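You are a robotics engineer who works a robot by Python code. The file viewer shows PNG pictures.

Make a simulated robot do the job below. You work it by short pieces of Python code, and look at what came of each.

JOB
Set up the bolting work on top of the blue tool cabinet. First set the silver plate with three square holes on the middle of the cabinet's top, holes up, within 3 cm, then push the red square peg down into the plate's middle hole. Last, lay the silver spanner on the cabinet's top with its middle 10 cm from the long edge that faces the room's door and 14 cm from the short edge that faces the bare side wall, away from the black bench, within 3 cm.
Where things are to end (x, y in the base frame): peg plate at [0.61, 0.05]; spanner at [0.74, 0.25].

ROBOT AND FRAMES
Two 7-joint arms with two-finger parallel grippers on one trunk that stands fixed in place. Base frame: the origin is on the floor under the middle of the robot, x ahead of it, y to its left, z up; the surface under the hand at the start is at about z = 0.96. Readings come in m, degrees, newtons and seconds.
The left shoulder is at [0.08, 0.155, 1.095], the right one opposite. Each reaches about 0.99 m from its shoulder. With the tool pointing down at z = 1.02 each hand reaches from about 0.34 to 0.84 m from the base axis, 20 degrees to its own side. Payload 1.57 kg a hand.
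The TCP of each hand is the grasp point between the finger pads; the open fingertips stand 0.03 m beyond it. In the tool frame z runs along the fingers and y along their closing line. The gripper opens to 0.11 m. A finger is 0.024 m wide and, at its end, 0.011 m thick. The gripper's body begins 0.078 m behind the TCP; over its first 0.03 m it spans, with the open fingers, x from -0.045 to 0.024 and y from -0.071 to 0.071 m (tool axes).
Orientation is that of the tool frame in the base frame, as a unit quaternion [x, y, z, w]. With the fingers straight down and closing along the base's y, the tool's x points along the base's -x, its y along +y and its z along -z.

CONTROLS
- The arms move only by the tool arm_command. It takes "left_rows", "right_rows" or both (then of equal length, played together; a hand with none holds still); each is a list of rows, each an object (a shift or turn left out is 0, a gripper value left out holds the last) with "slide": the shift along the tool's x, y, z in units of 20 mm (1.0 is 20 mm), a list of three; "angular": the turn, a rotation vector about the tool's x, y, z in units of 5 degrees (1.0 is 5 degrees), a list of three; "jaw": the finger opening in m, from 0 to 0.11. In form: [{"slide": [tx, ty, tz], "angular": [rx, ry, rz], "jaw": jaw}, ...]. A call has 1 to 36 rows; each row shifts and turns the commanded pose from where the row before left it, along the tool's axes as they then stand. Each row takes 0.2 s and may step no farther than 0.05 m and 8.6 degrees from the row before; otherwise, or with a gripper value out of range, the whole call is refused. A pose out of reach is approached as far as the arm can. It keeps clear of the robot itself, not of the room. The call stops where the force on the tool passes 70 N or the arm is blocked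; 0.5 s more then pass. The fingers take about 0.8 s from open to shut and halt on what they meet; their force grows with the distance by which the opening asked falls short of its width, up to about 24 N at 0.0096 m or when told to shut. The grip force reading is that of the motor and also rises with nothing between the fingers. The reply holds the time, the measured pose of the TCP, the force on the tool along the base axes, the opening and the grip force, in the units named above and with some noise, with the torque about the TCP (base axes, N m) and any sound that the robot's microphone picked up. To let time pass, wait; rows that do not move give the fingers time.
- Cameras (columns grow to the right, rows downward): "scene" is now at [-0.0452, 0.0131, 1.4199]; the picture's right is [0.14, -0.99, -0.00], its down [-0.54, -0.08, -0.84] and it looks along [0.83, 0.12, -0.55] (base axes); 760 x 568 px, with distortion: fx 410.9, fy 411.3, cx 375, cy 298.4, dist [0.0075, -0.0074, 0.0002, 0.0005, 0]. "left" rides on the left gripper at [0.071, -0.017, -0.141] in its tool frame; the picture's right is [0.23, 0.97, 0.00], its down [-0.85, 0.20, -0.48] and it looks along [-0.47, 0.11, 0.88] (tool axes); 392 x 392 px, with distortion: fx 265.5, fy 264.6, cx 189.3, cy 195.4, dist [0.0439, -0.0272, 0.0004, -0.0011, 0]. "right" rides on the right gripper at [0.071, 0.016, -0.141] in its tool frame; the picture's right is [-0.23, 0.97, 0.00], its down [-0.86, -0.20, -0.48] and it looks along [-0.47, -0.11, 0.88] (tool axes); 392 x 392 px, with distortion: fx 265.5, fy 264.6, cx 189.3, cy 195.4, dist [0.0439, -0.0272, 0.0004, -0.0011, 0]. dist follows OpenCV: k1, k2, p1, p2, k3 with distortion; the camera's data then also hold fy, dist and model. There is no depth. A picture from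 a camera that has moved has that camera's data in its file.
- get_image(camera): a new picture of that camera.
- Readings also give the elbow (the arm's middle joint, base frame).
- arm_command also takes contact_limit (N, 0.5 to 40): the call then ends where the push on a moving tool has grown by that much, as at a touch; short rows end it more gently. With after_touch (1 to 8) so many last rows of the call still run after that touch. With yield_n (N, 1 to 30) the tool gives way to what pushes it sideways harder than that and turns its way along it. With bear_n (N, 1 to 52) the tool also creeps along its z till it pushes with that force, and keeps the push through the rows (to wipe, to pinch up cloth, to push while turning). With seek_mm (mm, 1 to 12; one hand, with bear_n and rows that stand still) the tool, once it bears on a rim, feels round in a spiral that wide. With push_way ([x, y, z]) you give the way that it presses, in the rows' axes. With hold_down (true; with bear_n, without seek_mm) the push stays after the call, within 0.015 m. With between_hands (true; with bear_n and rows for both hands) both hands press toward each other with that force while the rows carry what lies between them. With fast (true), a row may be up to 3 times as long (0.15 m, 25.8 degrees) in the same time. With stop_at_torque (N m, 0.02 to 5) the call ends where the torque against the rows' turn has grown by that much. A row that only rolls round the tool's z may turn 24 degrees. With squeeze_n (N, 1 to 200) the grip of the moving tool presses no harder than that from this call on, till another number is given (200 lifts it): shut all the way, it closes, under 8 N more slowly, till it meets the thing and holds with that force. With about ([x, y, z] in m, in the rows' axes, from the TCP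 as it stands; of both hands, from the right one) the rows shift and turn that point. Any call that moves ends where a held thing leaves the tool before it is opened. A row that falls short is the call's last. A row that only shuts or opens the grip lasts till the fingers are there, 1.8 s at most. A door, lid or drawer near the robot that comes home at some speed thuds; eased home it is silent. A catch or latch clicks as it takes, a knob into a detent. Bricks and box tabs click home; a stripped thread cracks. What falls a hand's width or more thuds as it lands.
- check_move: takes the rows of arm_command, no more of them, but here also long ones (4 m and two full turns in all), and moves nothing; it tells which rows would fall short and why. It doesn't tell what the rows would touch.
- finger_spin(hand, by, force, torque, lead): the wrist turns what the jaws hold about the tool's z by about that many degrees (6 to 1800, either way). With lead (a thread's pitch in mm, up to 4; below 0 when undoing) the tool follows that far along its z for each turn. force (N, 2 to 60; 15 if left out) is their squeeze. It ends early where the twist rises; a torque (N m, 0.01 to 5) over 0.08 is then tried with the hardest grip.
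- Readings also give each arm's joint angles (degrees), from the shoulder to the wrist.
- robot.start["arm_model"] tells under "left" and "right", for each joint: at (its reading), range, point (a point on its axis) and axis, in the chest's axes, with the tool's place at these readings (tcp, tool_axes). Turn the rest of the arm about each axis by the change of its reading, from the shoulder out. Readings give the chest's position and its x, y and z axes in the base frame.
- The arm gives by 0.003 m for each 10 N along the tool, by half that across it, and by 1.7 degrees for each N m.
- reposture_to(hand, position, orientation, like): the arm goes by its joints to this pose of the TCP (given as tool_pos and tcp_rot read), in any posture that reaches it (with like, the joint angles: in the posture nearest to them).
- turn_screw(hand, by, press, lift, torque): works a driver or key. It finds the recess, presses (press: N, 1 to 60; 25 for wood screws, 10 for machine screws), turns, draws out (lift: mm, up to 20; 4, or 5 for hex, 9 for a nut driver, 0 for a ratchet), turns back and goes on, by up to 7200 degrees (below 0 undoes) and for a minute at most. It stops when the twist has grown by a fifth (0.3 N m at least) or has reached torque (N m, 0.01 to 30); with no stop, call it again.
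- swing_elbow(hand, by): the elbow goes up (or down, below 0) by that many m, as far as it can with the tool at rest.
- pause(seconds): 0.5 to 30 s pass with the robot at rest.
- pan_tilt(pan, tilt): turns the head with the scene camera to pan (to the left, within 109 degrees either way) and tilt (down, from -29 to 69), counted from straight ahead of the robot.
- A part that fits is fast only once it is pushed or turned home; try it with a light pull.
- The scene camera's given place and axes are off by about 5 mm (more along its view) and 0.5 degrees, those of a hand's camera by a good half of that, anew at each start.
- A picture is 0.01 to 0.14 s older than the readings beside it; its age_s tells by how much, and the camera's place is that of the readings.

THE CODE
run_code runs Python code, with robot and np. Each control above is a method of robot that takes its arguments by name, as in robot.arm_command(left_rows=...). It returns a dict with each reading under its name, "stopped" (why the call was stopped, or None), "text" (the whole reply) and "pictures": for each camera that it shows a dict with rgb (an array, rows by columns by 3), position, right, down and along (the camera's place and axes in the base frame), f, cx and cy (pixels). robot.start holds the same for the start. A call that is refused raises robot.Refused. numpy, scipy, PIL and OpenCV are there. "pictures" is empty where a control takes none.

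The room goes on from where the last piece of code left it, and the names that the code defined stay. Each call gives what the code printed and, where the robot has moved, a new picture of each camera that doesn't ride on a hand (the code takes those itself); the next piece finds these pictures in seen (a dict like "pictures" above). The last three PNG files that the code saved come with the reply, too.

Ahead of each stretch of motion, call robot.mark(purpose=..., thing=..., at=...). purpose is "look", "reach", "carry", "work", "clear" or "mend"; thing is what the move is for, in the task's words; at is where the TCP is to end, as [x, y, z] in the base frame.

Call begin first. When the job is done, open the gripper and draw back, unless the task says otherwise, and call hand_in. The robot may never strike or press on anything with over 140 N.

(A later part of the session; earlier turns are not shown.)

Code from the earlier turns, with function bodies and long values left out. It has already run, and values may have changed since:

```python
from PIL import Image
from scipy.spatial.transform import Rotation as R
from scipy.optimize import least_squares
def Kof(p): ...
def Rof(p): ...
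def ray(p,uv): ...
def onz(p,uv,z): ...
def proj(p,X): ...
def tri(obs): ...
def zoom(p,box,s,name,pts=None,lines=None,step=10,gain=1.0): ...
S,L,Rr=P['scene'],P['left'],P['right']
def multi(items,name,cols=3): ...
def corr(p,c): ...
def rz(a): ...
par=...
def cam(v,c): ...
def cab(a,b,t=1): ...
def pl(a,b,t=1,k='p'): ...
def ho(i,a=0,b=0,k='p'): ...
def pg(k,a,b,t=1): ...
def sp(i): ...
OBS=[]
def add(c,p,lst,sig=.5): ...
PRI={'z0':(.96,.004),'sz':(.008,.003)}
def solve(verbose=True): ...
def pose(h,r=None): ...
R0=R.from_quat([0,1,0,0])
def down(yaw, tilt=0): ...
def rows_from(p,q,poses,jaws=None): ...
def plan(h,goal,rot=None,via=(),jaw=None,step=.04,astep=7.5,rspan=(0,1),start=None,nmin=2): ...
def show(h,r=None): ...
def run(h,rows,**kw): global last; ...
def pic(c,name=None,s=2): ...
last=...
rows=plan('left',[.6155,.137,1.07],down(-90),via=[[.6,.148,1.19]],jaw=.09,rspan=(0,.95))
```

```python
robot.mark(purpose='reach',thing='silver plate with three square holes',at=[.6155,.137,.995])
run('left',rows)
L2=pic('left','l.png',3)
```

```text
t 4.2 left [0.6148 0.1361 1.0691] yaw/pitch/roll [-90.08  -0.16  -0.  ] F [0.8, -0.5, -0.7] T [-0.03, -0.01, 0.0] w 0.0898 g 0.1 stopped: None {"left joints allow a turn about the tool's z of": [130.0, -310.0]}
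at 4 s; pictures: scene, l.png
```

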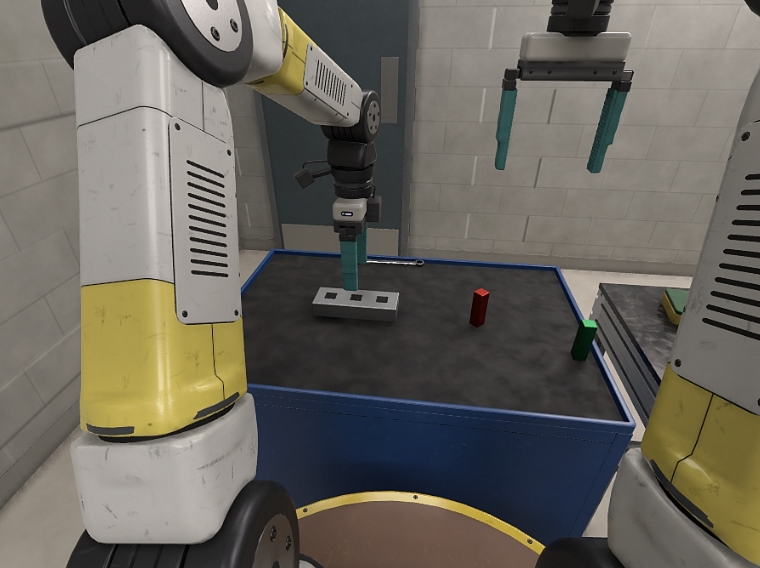

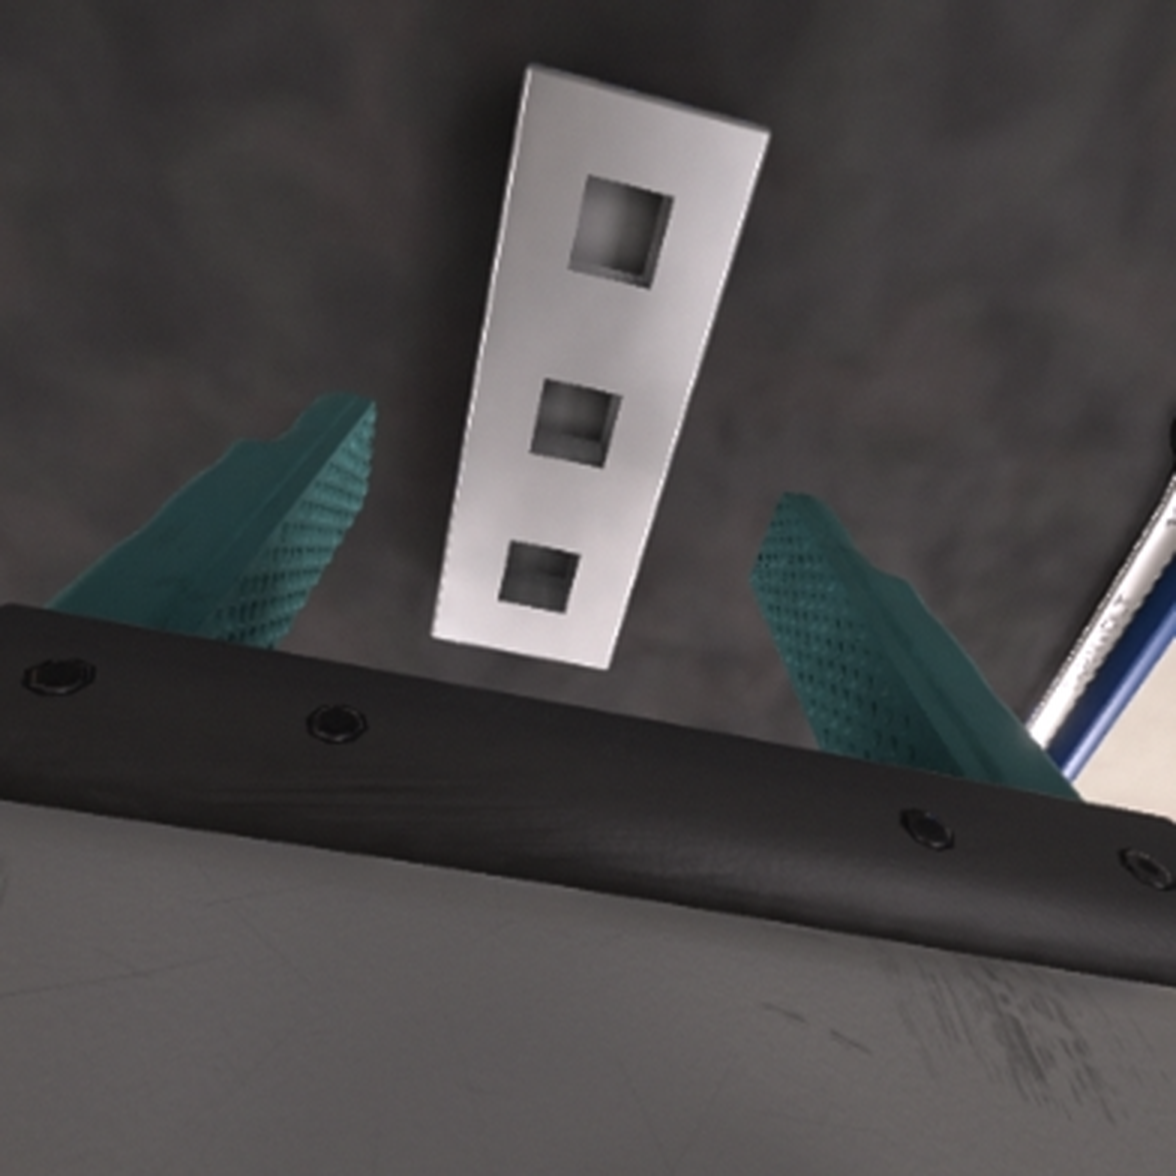

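```python
u3=lambda x,y:(x/3-.5,y/3-.5)
add('left',L2,[(pl(-1,1),u3(528,67)),(pl(1,1),u3(771,134)),(pl(1,-1),u3(609,669)),(pl(-1,-1),u3(431,636)),
(ho(1,-1,1),u3(589,175)),(ho(1,1,1),u3(674,197)),(ho(1,1,-1),u3(651,289)),(ho(1,-1,-1),u3(568,268)),
(ho(0,-1,1),u3(545,378)),(ho(0,1,1),u3(622,396)),(ho(0,1,-1),u3(604,468)),(ho(0,-1,-1),u3(529,452)),
(ho(-1,-1,1),u3(511,541)),(ho(-1,1,1),u3(581,555)),(ho(-1,1,-1),u3(566,613)),(ho(-1,-1,-1),u3(498,600))],.6)
r=solve()
print(last['left_joint angles'])
```

```text
rms 0.48653905047746243 max 1.5461751102980088 43
z0 0.9595±0.0024; rim 0.0084±0.0008; cx 0.6101±0.0013; cy 0.0486±0.0009; cw 0.4461±0.0025; cl 0.6667±0.0033; ca 0.0016±0.0027; px 0.6167±0.0009; py 0.1366±0.0007; pa 0.0051±0.0035; pL 0.1595±0.0010; pW 0.0595±0.0005; pH 0.0288±0.0007; pp 0.0506±0.0004; hs 0.0219±0.0002; rx 0.6040±0.0011; ry -0.0946±0.0013; ra -0.7685±0.0193; rs 0.0199±0.0004; rh 0.0689±0.0007; gx 0.5303±0.0013; gy -0.2565±0.0020; ga 0.0045±0.0177; gs 0.0192±0.0003; gh 0.0692±0.0007; s1x 0.8226±0.0036; s1y 0.0220±0.0020; s2x 0.8140±0.0034; s2y 0.1728±0.0022; sz 0.0066±0.0021; scene0 0.0038±0.0021; scene1 0.0010±0.0022; scene2 0.0040±0.0029; scene3 0.0075±0.0021; scene4 0.0034±0.0028; scene5 0.0012±0.0018; left0 -0.0007±0.0014; left1 0.0026±0.0014; left2 0.0039±0.0018; left3 -0.0037±0.0033; left4 0.0004±0.0033; left5 -0.0009±0.0032; right0 0.0008±0.0017; right1 -0.0004±0.0016; right2 -0.0033±0.0020; right3 0.0021±0.0028; right4 0.0007±0.0027; right5 0.0004±0.0029
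[3.0, 26.1, 12.3, 91.1, -16.1, 65.1, -75.0]
at 4 s; pictures: none, as the robot has not moved
```

```python
rows=plan('left',[.6167,.1366,.996],down(-89.7),step=.03)
run('left',rows+[{'jaw':0.0}])
L3=pic('left','l.png',2)
```

```text
t 6.4 left [0.6171 0.1358 0.9982] yaw/pitch/roll [-89.84   0.16  -0.  ] F [-1.4, 0.0, 2.6] T [-0.01, 0.0, 0.0] w 0.0636 g 24.0 stopped: None {"left joints allow a turn about the tool's z of": [130.0, -310.0]}
at 6 s; pictures: scene, l.png
```

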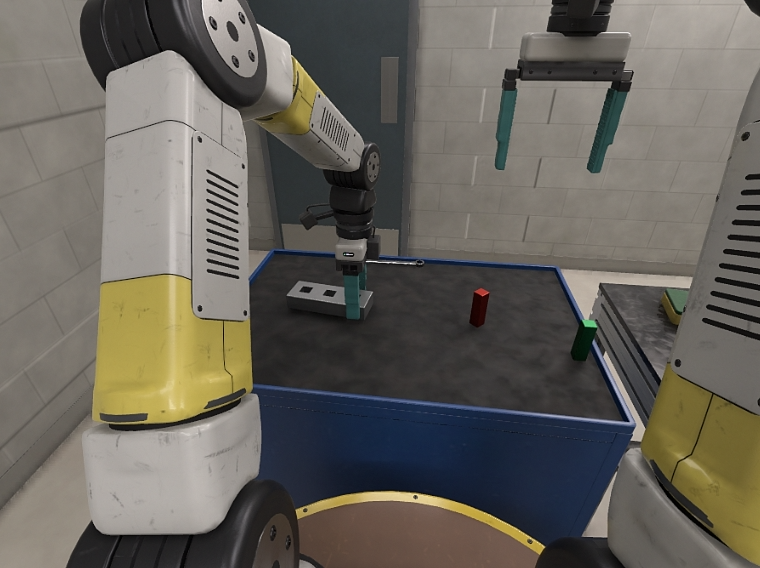

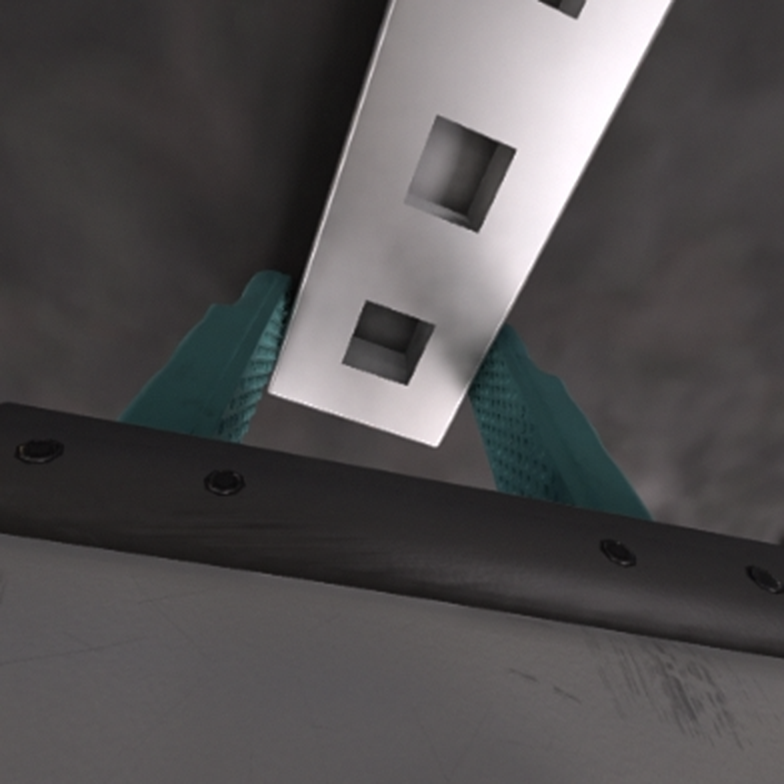

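```python
print(last['text'])
u2=lambda x,y:(x/2-.5,y/2-.5)
def C(c,p): return corr(p,cam(par,c))
zt=par['z0']+par['pH']
Lc=C('left',L3)
for n,uv in dict(c1=(268,392),c2=(438,447),m1=(438,115),m2=(517,149),m3=(479,233),m4=(404,202),r1=(367,300),r2=(435,323),r3=(407,385),r4=(341,363)).items(): print(n,onz(Lc,u2(*uv),zt))
S3=pic('scene'); R3=pic('right','r.png')
zoom(S3,(270,240,440,340),8,'a.png')
```

```text
clock: 6.4
left_tool_pos: [0.6171, 0.1358, 0.9982]
left_tcp_rot: [0.706, 0.708, -0.001, -0.001]
left_force: [-1.4, 0.0, 2.6]
left_ft_torque: [-0.01, 0.0, 0.0]
left_gripper_width: 0.0636
left_grip_force: 24.0
left_joint angles: [3.5, 30.9, 11.0, 95.8, -18.0, 56.0, -73.4]
left_elbow: [0.3137, 0.2118, 1.4106]
right_tool_pos: [0.552, -0.142, 1.2904]
right_tcp_rot: [0.0, 1.0, 0.001, -0.001]
right_force: [-0.2, -0.4, -0.1]
right_ft_torque: [-0.01, 0.04, -0.02]
right_gripper_width: 0.1102
right_grip_force: 0.0
right_joint angles: [-11.6, 13.7, -2.0, 72.5, -8.6, 95.1, 8.9]
right_elbow: [0.2083, -0.1932, 1.4667]
left joints allow a turn about the tool's z of: [130.0, -310.0]
chest position: [0.0837, -0.0001, 1.0941]
chest axes: [[1.0, 0.0, -0.0031], [0.0, 1.0, 0.0], [0.0031, 0.0, 1.0]]
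head pan, tilt: [8.0, 33.1]
c1 [0.5863 0.1164 0.9882]
c2 [0.645  0.1085 0.9882]
m1 [0.6168 0.2038 0.9882]
m2 [0.6384 0.2011 0.9882]
m3 [0.6358 0.1792 0.9882]
m4 [0.6138 0.1822 0.9882]
r1 [0.6102 0.1535 0.9882]
r2 [0.6315 0.1513 0.9882]
r3 [0.6287 0.1291 0.9882]
r4 [0.6069 0.1318 0.9882]
at 6 s; pictures: r.png, a.png
```

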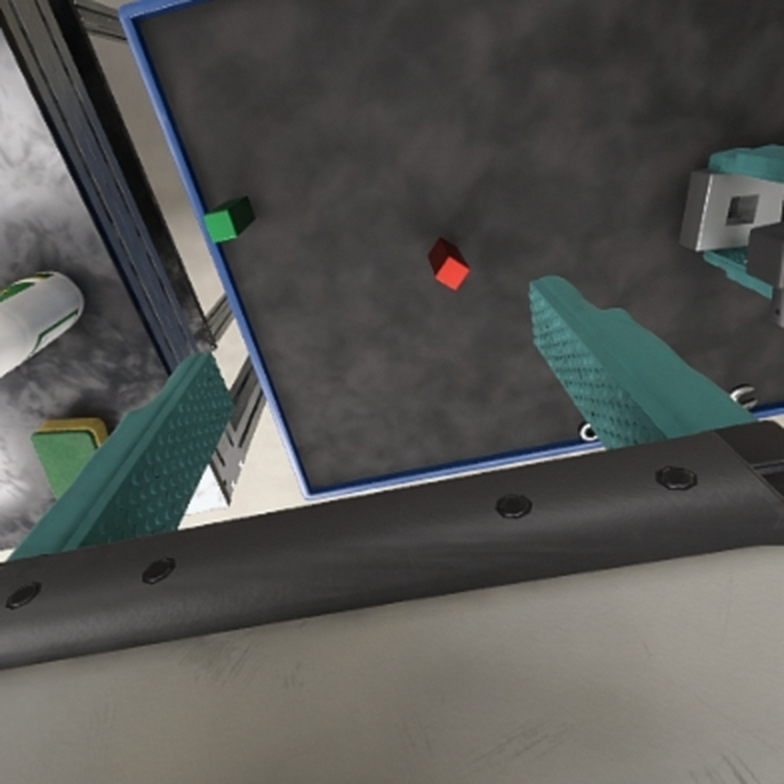

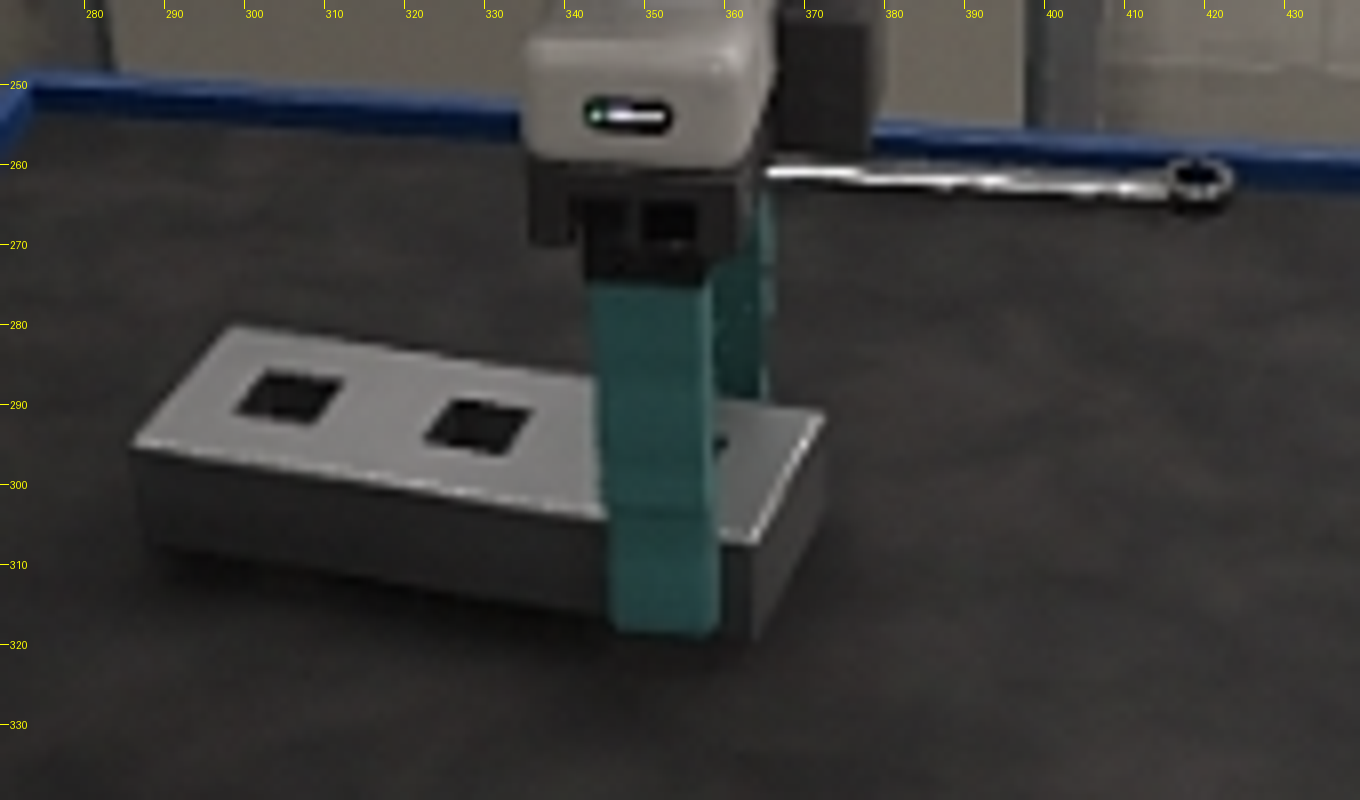

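```python
robot.mark(purpose='mend',thing='silver plate with three square holes',at=[.6262,.1916,.996])
rows=[{'jaw':.09}]+plan('left',[.6262,.1916,.997],down(-97.8),step=.025)
run('left',rows)
L4=pic('left','l.png',2)
```

```text
t 8.1 left [0.6263 0.1912 0.9956] yaw/pitch/roll [-97.7   0.   -0. ] F [-0.6, 0.6, 1.2] T [-0.01, -0.01, 0.04] w 0.0894 g 0.0 stopped: None {"left joints allow a turn about the tool's z of": [110.0, -320.0]}
at 8 s; pictures: scene, l.png
```

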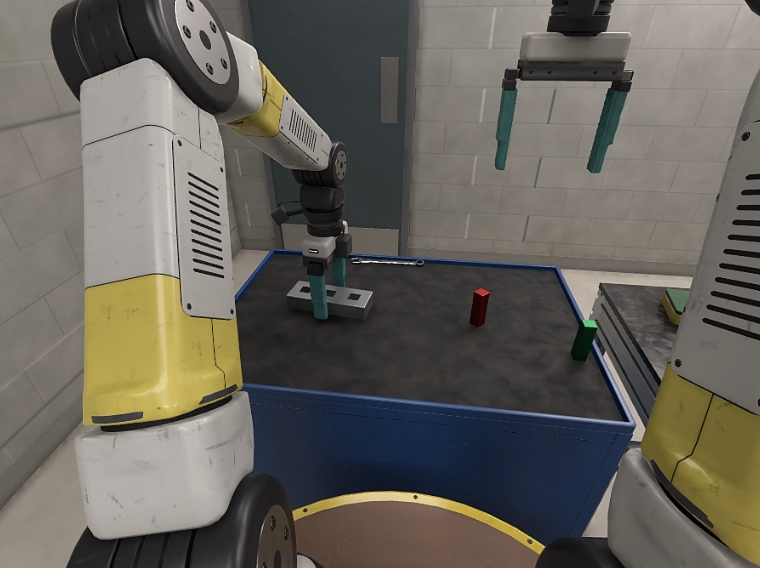

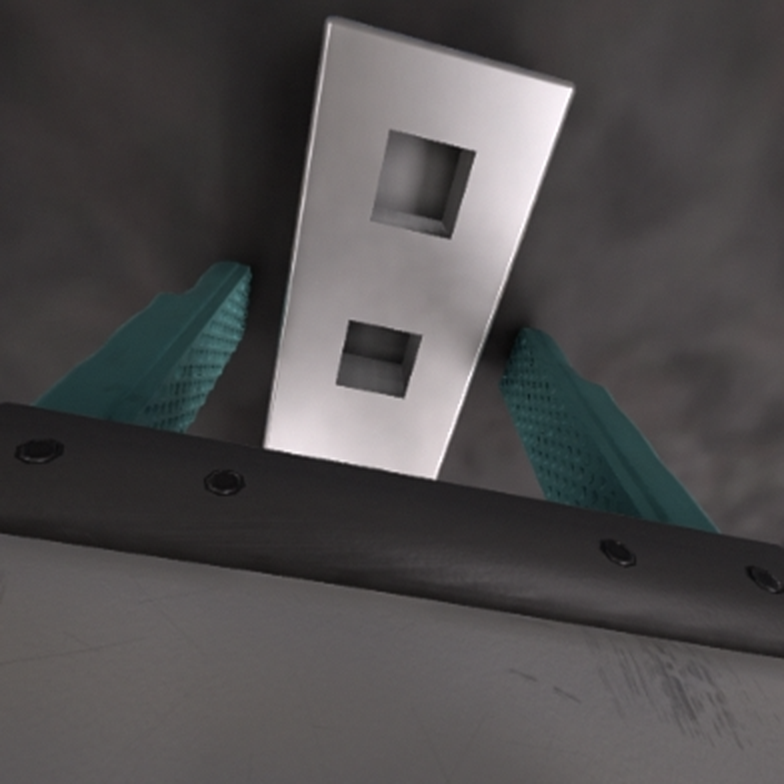

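```python
run('left',[{'jaw':0.0}])
L5=pic('left','l.png',2)
```

```text
t 9.4 left [0.6262 0.1921 0.9959] yaw/pitch/roll [-97.7    0.16   0.01] F [-1.3, 1.1, 2.3] T [-0.06, 0.28, 0.0] w 0.0601 g 23.8 stopped: None {'left_mean force': [-0.17, 0.22, 0.91], 'right_mean force': [0.15, -0.15, -0.16], "left joints allow a turn about the tool's z of": [110.0, -320.0]}
at 9 s; pictures: scene, l.png
```

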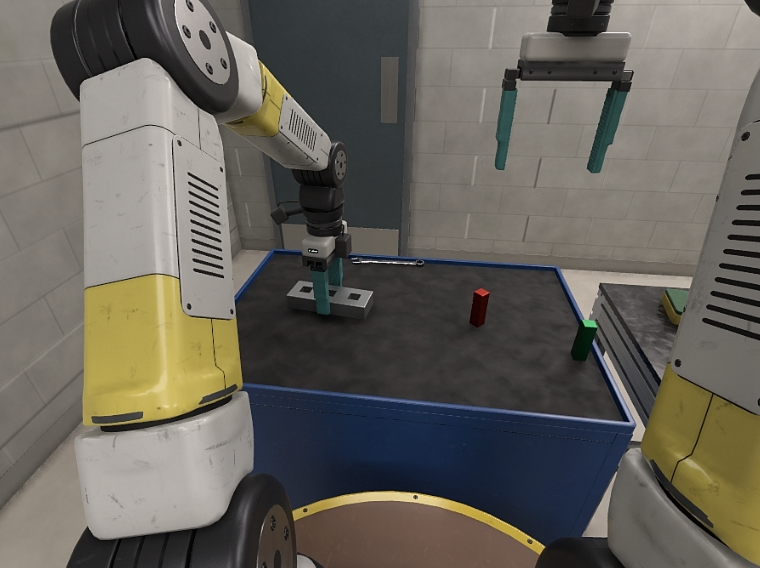

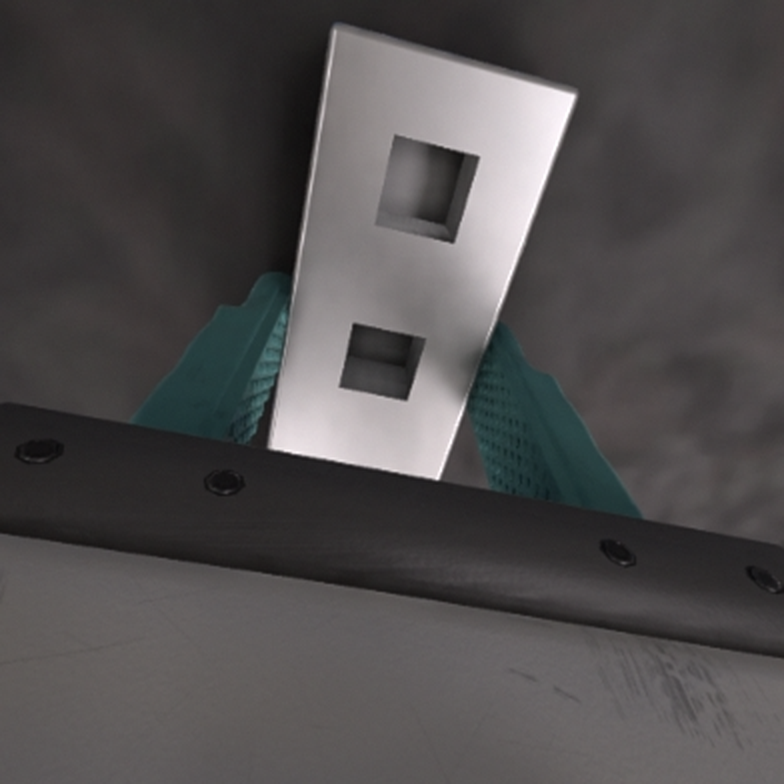

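```python
robot.mark(purpose='carry',thing='silver plate with three square holes',at=[.61,.05,.996])
rows=plan('left',[.61,.05,1.006],down(-90),via=[[.6262,.192,1.035],[.61,.05,1.035]],step=.028)
run('left',rows)
L6=pic('left','l.png',2)
```

```text
t 11.6 left [0.6101 0.0499 1.0055] yaw/pitch/roll [-90.16  -0.24   0.08] F [-0.4, 0.8, -7.4] T [-0.01, -0.01, 0.0] w 0.0601 g 24.2 stopped: None {"left joints allow a turn about the tool's z of": [140.0, -300.0]}
at 12 s; pictures: scene, l.png
```

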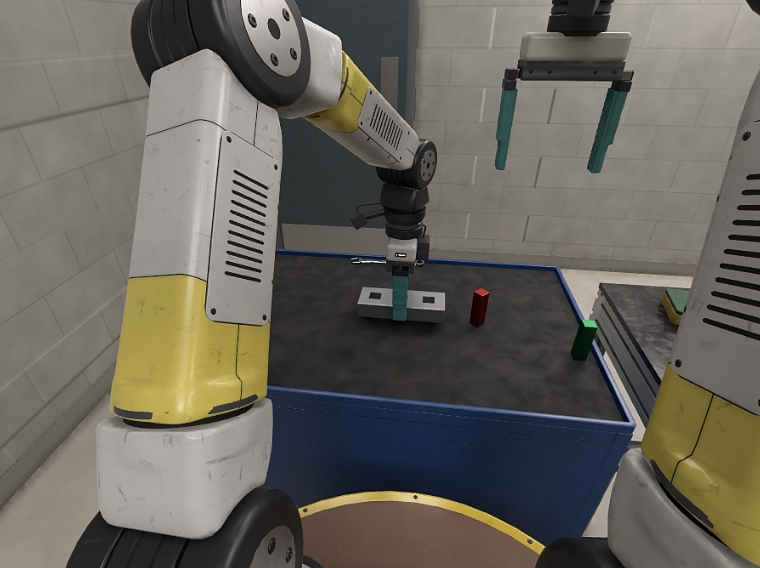

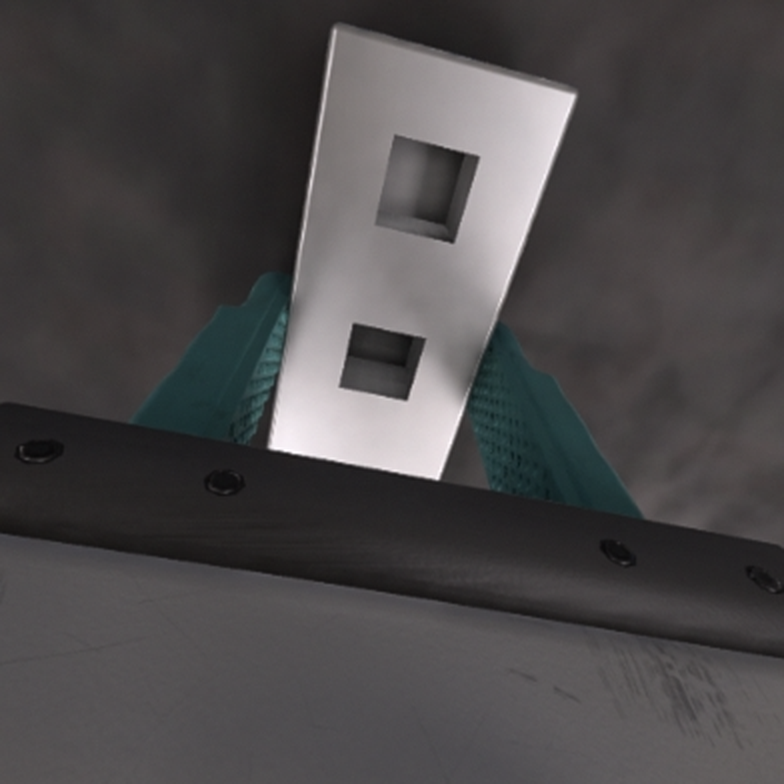

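```python
run('left',[{'slide':[0,0,.2]}]*2+[{'slide':[0,0,.125]}]*2,contact_limit=7)
```

```text
t 12.6 left [0.6106 0.05   0.9963] yaw/pitch/roll [-90.08   0.    -0.  ] F [0.3, -0.3, 0.0] T [-0.29, 0.23, -0.13] w 0.0601 g 23.8 stopped: None {"left joints allow a turn about the tool's z of": [140.0, -300.0]}
at 13 s; pictures: scene
```

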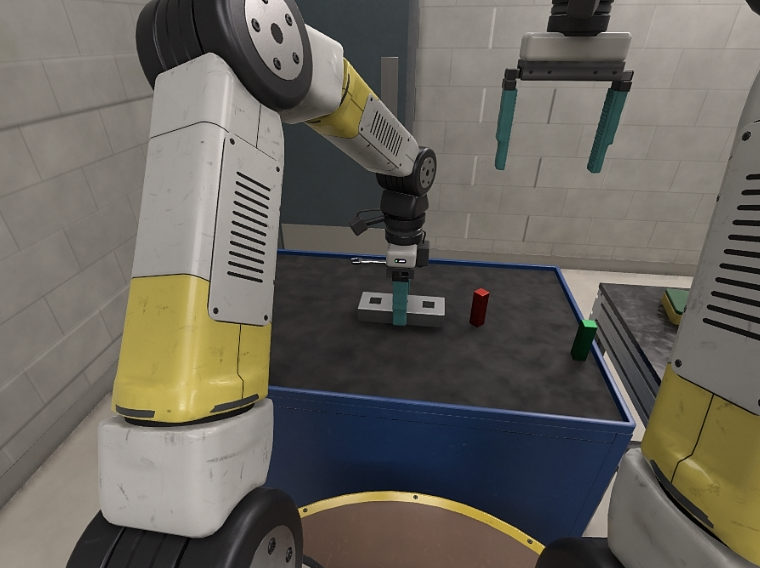

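```python
robot.mark(purpose='clear',thing='silver plate with three square holes',at=[.72,.25,1.14])
rows=[{'jaw':.09}]+plan('left',[.72,.25,1.14],down(-90),via=[[.61,.05,1.06],[.61,.05,1.12]],step=.045)
print(robot.check_move(left_rows=rows)['text'])
run('left',rows)
L7=pic('left','l.png',3); R7=pic('right','r.png',2)
```

```text
every row is in reach
t 16.9 left [0.7163 0.2494 1.1378] yaw/pitch/roll [-89.68  -0.24  -0.08] F [-0.1, 0.1, -0.2] T [-0.03, 0.0, 0.0] w 0.0899 g 0.0 stopped: None {"left joints allow a turn about the tool's z of": [90.0, -280.0]}
at 17 s; pictures: scene, l.png, r.png
```

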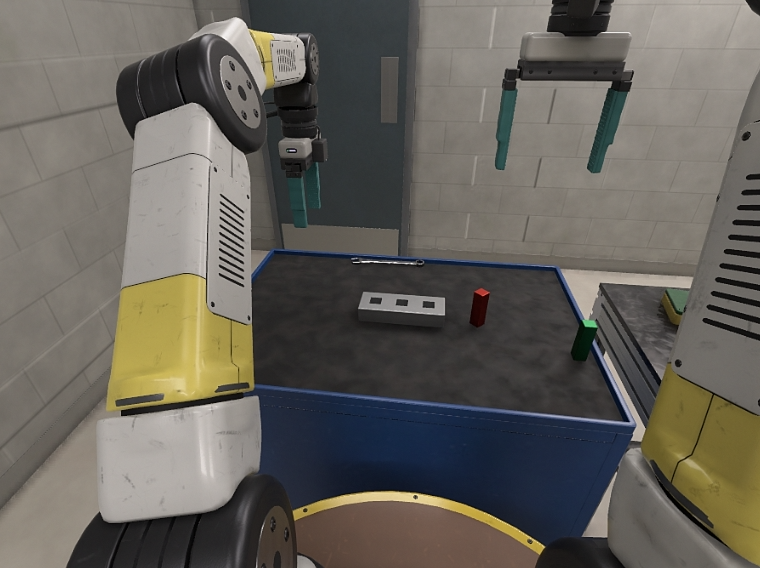

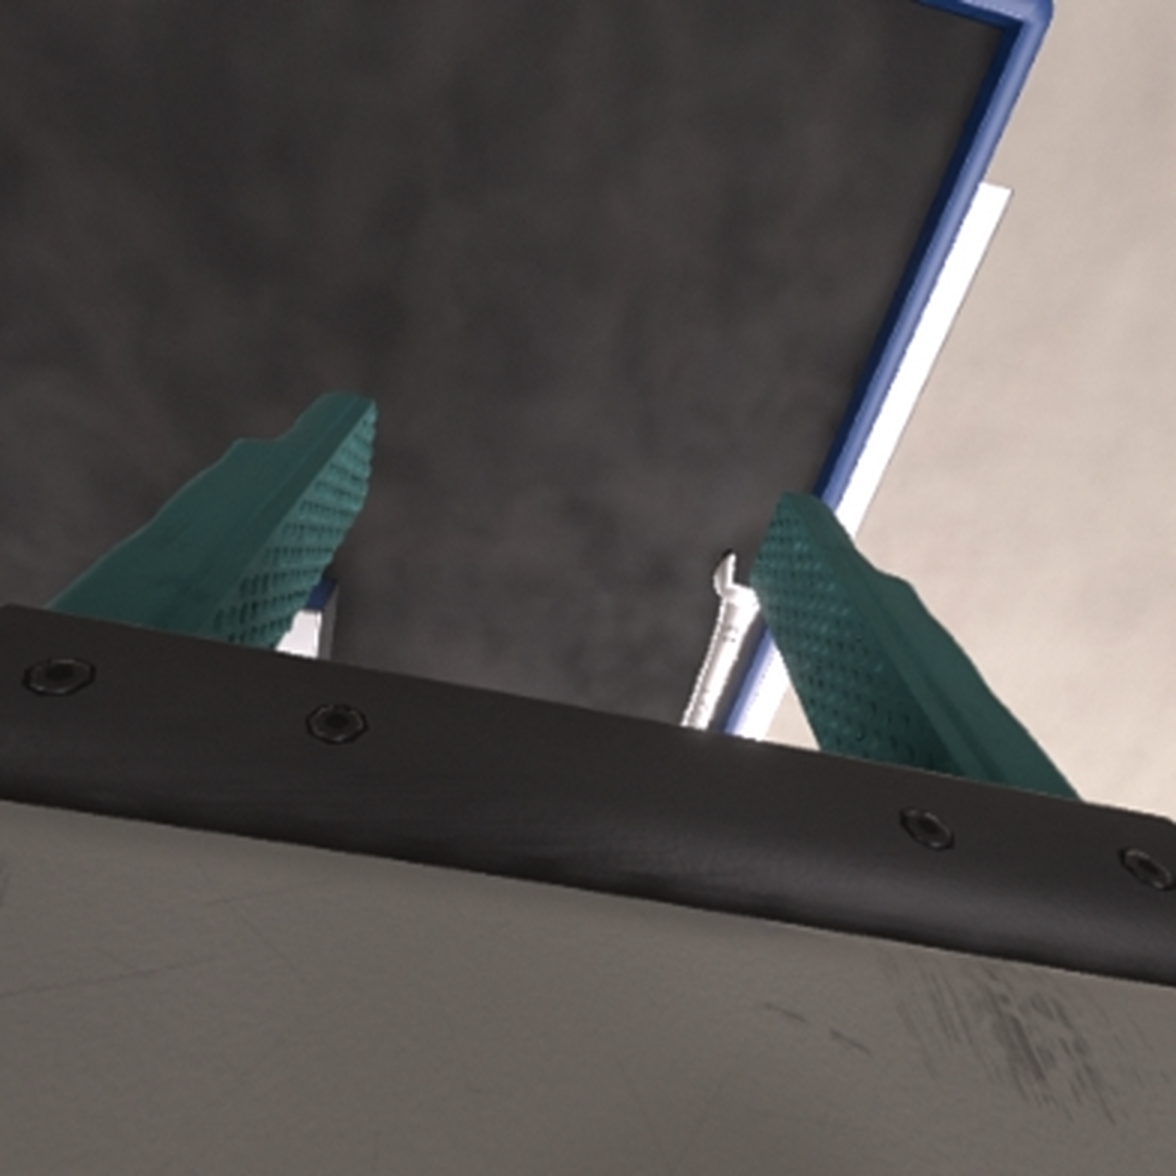

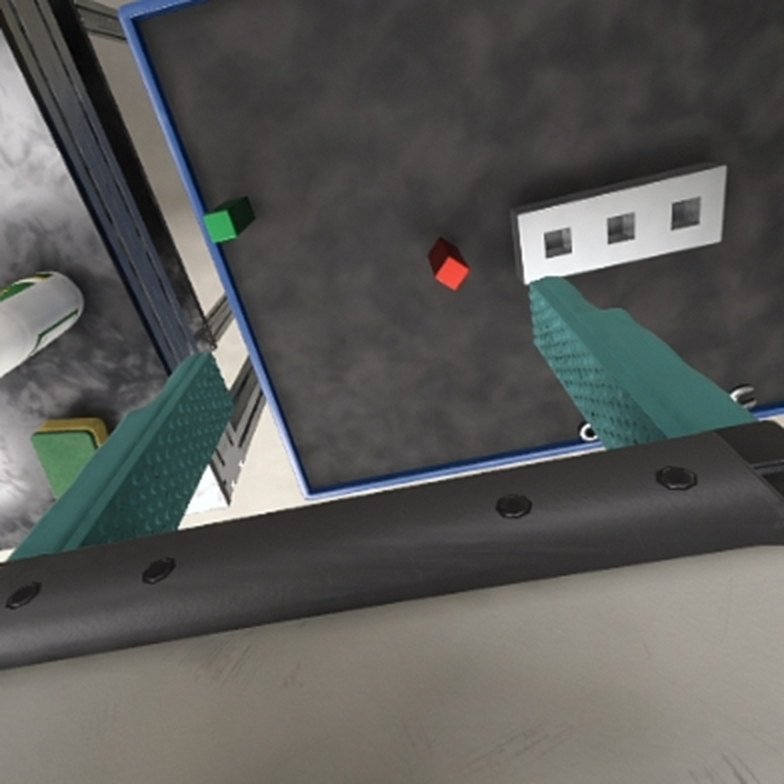

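```python
S7=seen['scene']
robot.mark(purpose='reach',thing='red square peg',at=[.604,-.0946,1.026])
rows=plan('right',[.604,-.0946,1.085],down(46),via=[[.6,-.098,1.19]],jaw=.055,rspan=(0,.95),step=.045)
print(robot.check_move(right_rows=rows)['text'])
run('right',rows)
R8=pic('right','r.png',3)
```

```text
every row is in reach
t 19.7 right [ 0.602  -0.0946  1.0848] yaw/pitch/roll [46.05 -0.13 -0.32] F [0.1, -0.3, 1.4] T [-0.01, -0.04, 0.02] w 0.0554 g 0.1 stopped: None {"right joints allow a turn about the tool's z of": [260.0, -180.0]}
at 20 s; pictures: scene, r.png
```

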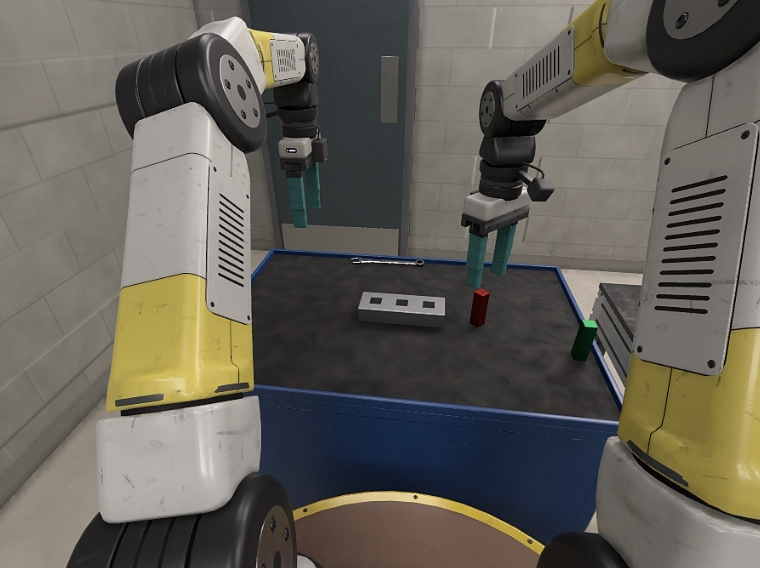

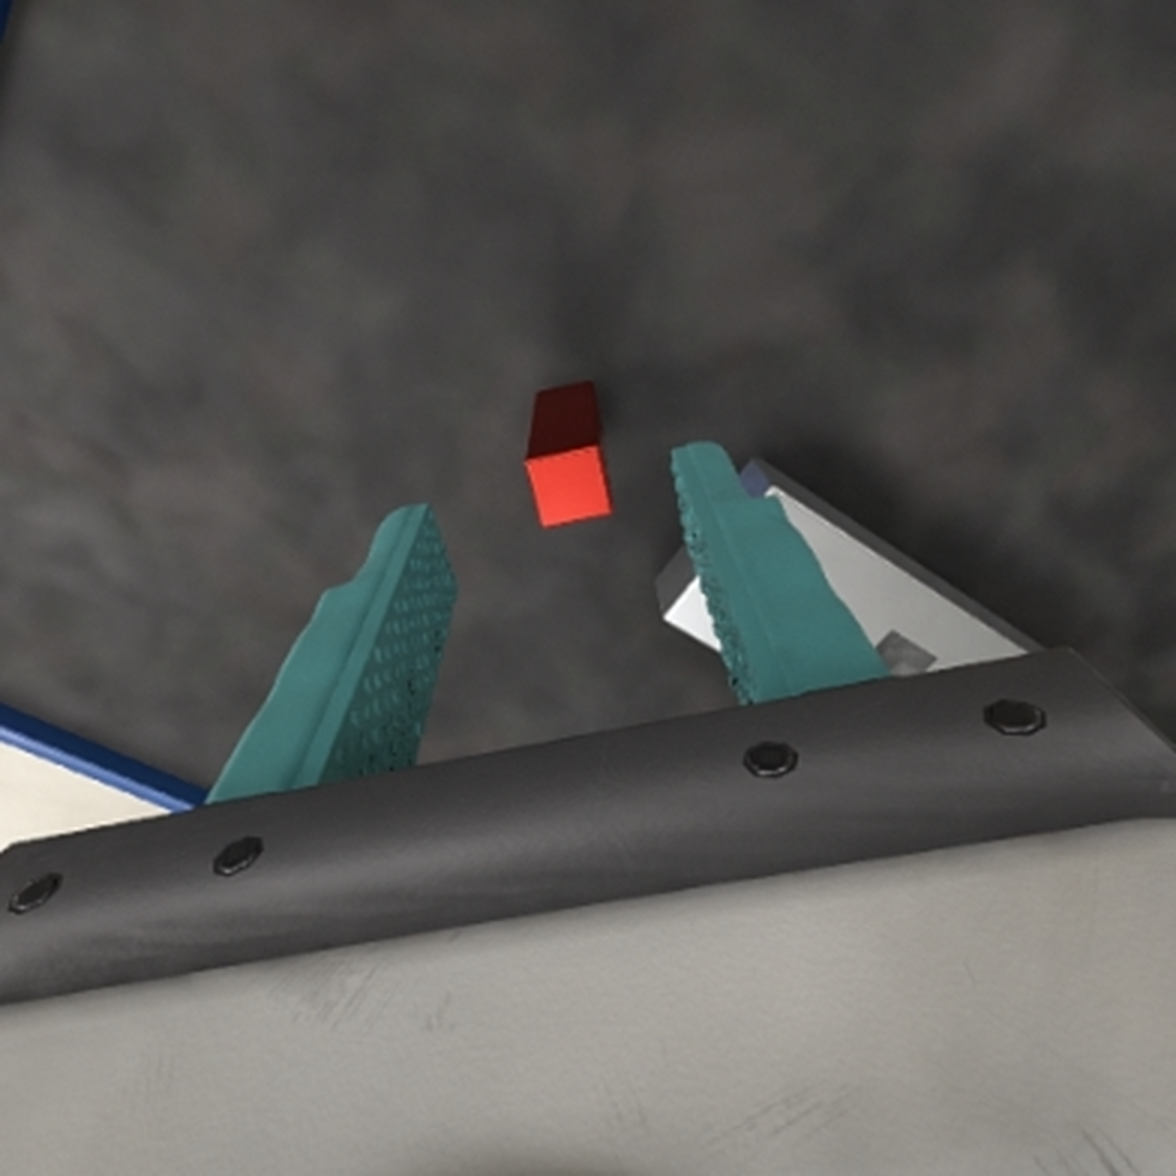

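```python
par.update(qx=.61,qy=.05,qa=0.)
add('right',R8,[(pg('r',-1,-1),u3(597,445)),(pg('r',1,-1),u3(526,461)),(pg('r',1,1),u3(543,528)),(pg('r',-1,1),u3(612,513)),(pg('r',-1,-1,0),u3(593,379)),(pg('r',1,-1,0),u3(537,392)),
 (pl(1,-1,1,'q'),u3(663,618)),(pl(-1,-1,1,'q'),u3(773,486)),(ho(0,-1,-1,'q'),u3(892,630)),(ho(0,-1,1,'q'),u3(938,658))],.6)
add('right',R7,[(pl(-1,-1,1,'q'),u2(517,214)),(pl(-1,1,1,'q'),u2(727,166)),(pl(1,1,1,'q'),u2(721.5,241)),(ho(-1,0,0,'q'),u2(557.5,242)),(ho(0,0,0,'q'),u2(621.3,228)),(ho(1,0,0,'q'),u2(685.5,213.5))],.6)
add('left',L7,[(cab(1,1),u3(1020,22)),(cab(1,1,0),u3(1001,27)),(pl(1,1,1,'q'),u3(323,613))],.8)
r=solve()
zoom(S7,(345,280,460,335),12,'a.png')
```

```text
rms 0.5652005375112916 max 1.7051681285392988 43
z0 0.9616±0.0019; rim 0.0085±0.0007; cx 0.6087±0.0006; cy 0.0498±0.0005; cw 0.4432±0.0012; cl 0.6637±0.0015; ca 0.0002±0.0022; px 0.6156±0.0005; py 0.1367±0.0006; pa 0.0021±0.0032; pL 0.1585±0.0005; pW 0.0590±0.0004; pH 0.0287±0.0006; pp 0.0502±0.0002; hs 0.0217±0.0002; rx 0.6020±0.0006; ry -0.0931±0.0006; ra -0.7751±0.0125; rs 0.0193±0.0003; rh 0.0687±0.0006; gx 0.5286±0.0008; gy -0.2540±0.0008; ga 0.0009±0.0176; gs 0.0191±0.0003; gh 0.0689±0.0006; s1x 0.8206±0.0032; s1y 0.0228±0.0018; s2x 0.8128±0.0031; s2y 0.1734±0.0021; sz 0.0064±0.0021; scene0 0.0035±0.0019; scene1 -0.0003±0.0021; scene2 0.0059±0.0018; scene3 0.0072±0.0019; scene4 0.0030±0.0024; scene5 0.0027±0.0016; left0 -0.0024±0.0010; left1 0.0024±0.0013; left2 0.0035±0.0018; left3 -0.0055±0.0028; left4 0.0026±0.0030; left5 0.0031±0.0028; right0 -0.0002±0.0009; right1 -0.0027±0.0012; right2 -0.0034±0.0018; right3 0.0006±0.0019; right4 0.0045±0.0021; right5 0.0042±0.0021; qx 0.6095±0.0006; qy 0.0482±0.0006; qa -0.0068±0.0045
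at 20 s; pictures: a.png
```

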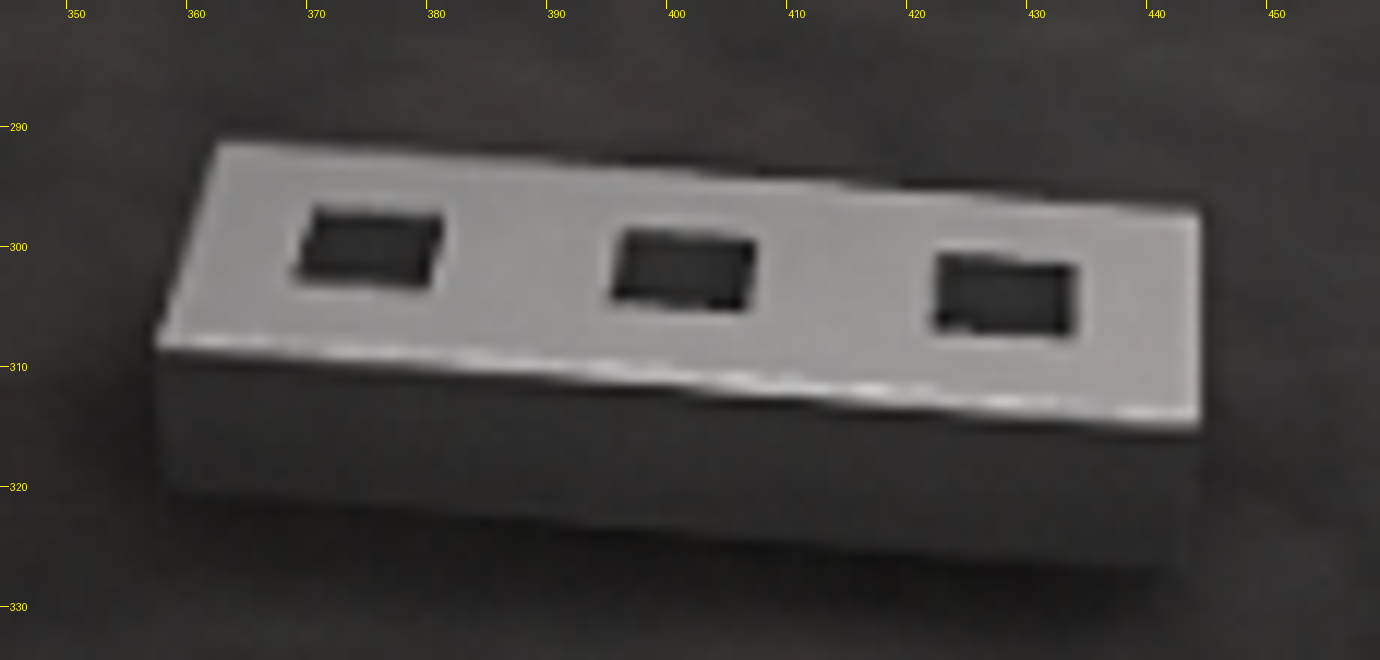

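```python
add('scene',S7,[(pl(-1,-1,1,'q'),(444.6,315.3)),(pl(1,-1,1,'q'),(444.6,297)),(pl(-1,1,1,'q'),(357.3,308.6)),(pl(1,1,1,'q'),(362.5,291.4)),(ho(-1,0,0,'q'),(428.3,304.2)),(ho(0,0,0,'q'),(401.5,302)),(ho(1,0,0,'q'),(375.3,300.1))])
def redmask(p):
    a=p['rgb'].astype(float); return (a[...,0]>150)&(a[...,0]>1.7*a[...,1])
run('right',plan('right',[.6022,-.0932,1.027],down(45.6),step=.03))
R9=pic('right')
v,u=np.nonzero(redmask(R9)); X=onz(C('right',R9),(u.mean(),v.mean()),par['z0']+par['rh']); print(X,len(u))
if np.linalg.norm((X-pose('right')[0])[:2])<.005:
    run('right',[{'jaw':0.0}])
R10=pic('right','r.png',3)
```

```text
t 20.6 right [ 0.6039 -0.0937  1.0284] yaw/pitch/roll [45.54 -0.11  0.04] F [0.0, -0.1, 0.4] T [-0.01, 0.0, 0.01] w 0.0554 g 0.1 stopped: None {"right joints allow a turn about the tool's z of": [260.0, -180.0]}
[ 0.6004 -0.0955  1.0303] 861
t 21.7 right [ 0.6039 -0.0948  1.0281] yaw/pitch/roll [45.54  0.04  0.11] F [-0.3, 0.7, 1.4] T [0.01, 0.01, 0.04] w 0.0193 g 23.8 stopped: None {'left_mean force': [0.08, 0.0, -0.18], 'right_mean force': [-0.07, 0.16, 0.82], "right joints allow a turn about the tool's z of": [260.0, -180.0]}
at 22 s; pictures: scene, r.png
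```

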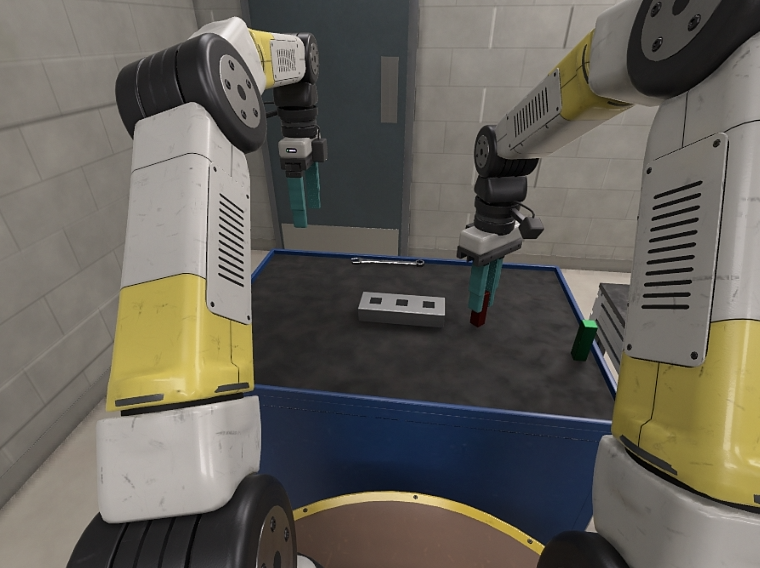

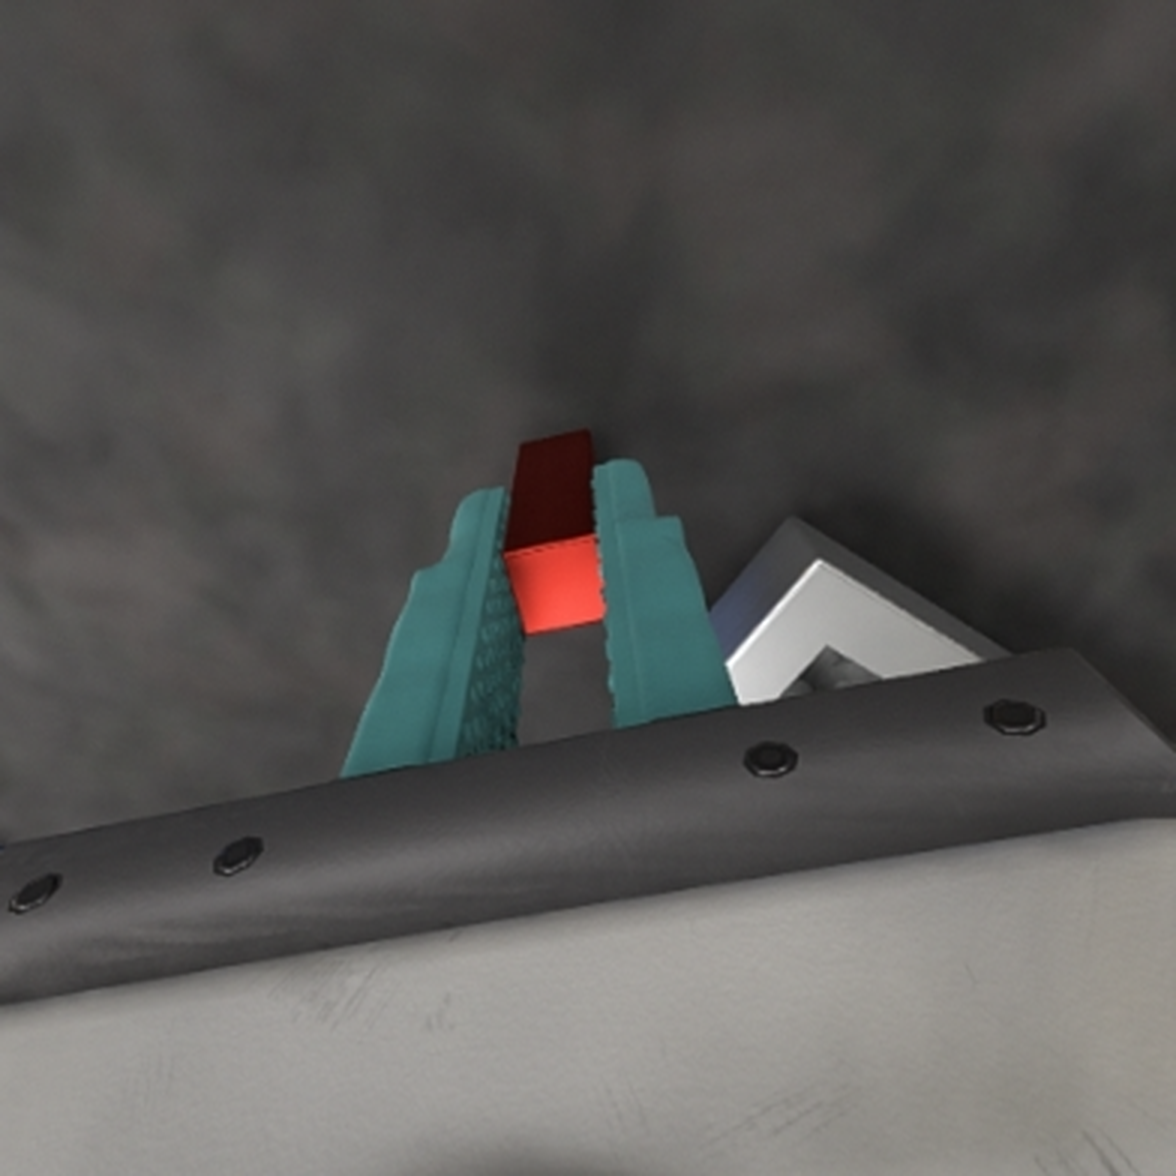

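```python
pG,qG=pose('right'); Rc=C('right',R10)
for n,uv,z in [('bl',(520,443),par['z0']),('br',(590,428),par['z0']),('tl',(504,552),par['z0']+par['rh']),('tfl',(527,634),par['z0']+par['rh'])]:
    print(n,qG.inv().apply(onz(Rc,u3(*uv),z)-pG))
robot.mark(purpose='carry',thing='red square peg',at=[.611,.0485,1.066])
rows=plan('right',[.611,.0485,1.066],down(-.2),via=[[.604,-.095,1.10],[.611,.0485,1.105]],step=.035,rspan=(.08,.95))
print(robot.check_move(right_rows=rows)['text'])
run('right',rows)
R11=pic('right','r.png',3); S11=pic('scene')
zoom(S11,(345,255,460,335),12,'a.png')
```

```text
bl [ 0.0094 -0.0067  0.0665]
br [0.0091 0.0125 0.0665]
tl [ 0.01   -0.0065 -0.0022]
tfl [-0.0091 -0.007  -0.0022]
every row is in reach
t 24.2 right [0.6113 0.049  1.0652] yaw/pitch/roll [-0.23 -0.23 -0.  ] F [-0.2, -1.1, 0.3] T [0.0, -0.01, -0.03] w 0.0193 g 23.3 stopped: None {"right joints allow a turn about the tool's z of": [180.0, -230.0]}
at 24 s; pictures: scene, r.png, a.png
```

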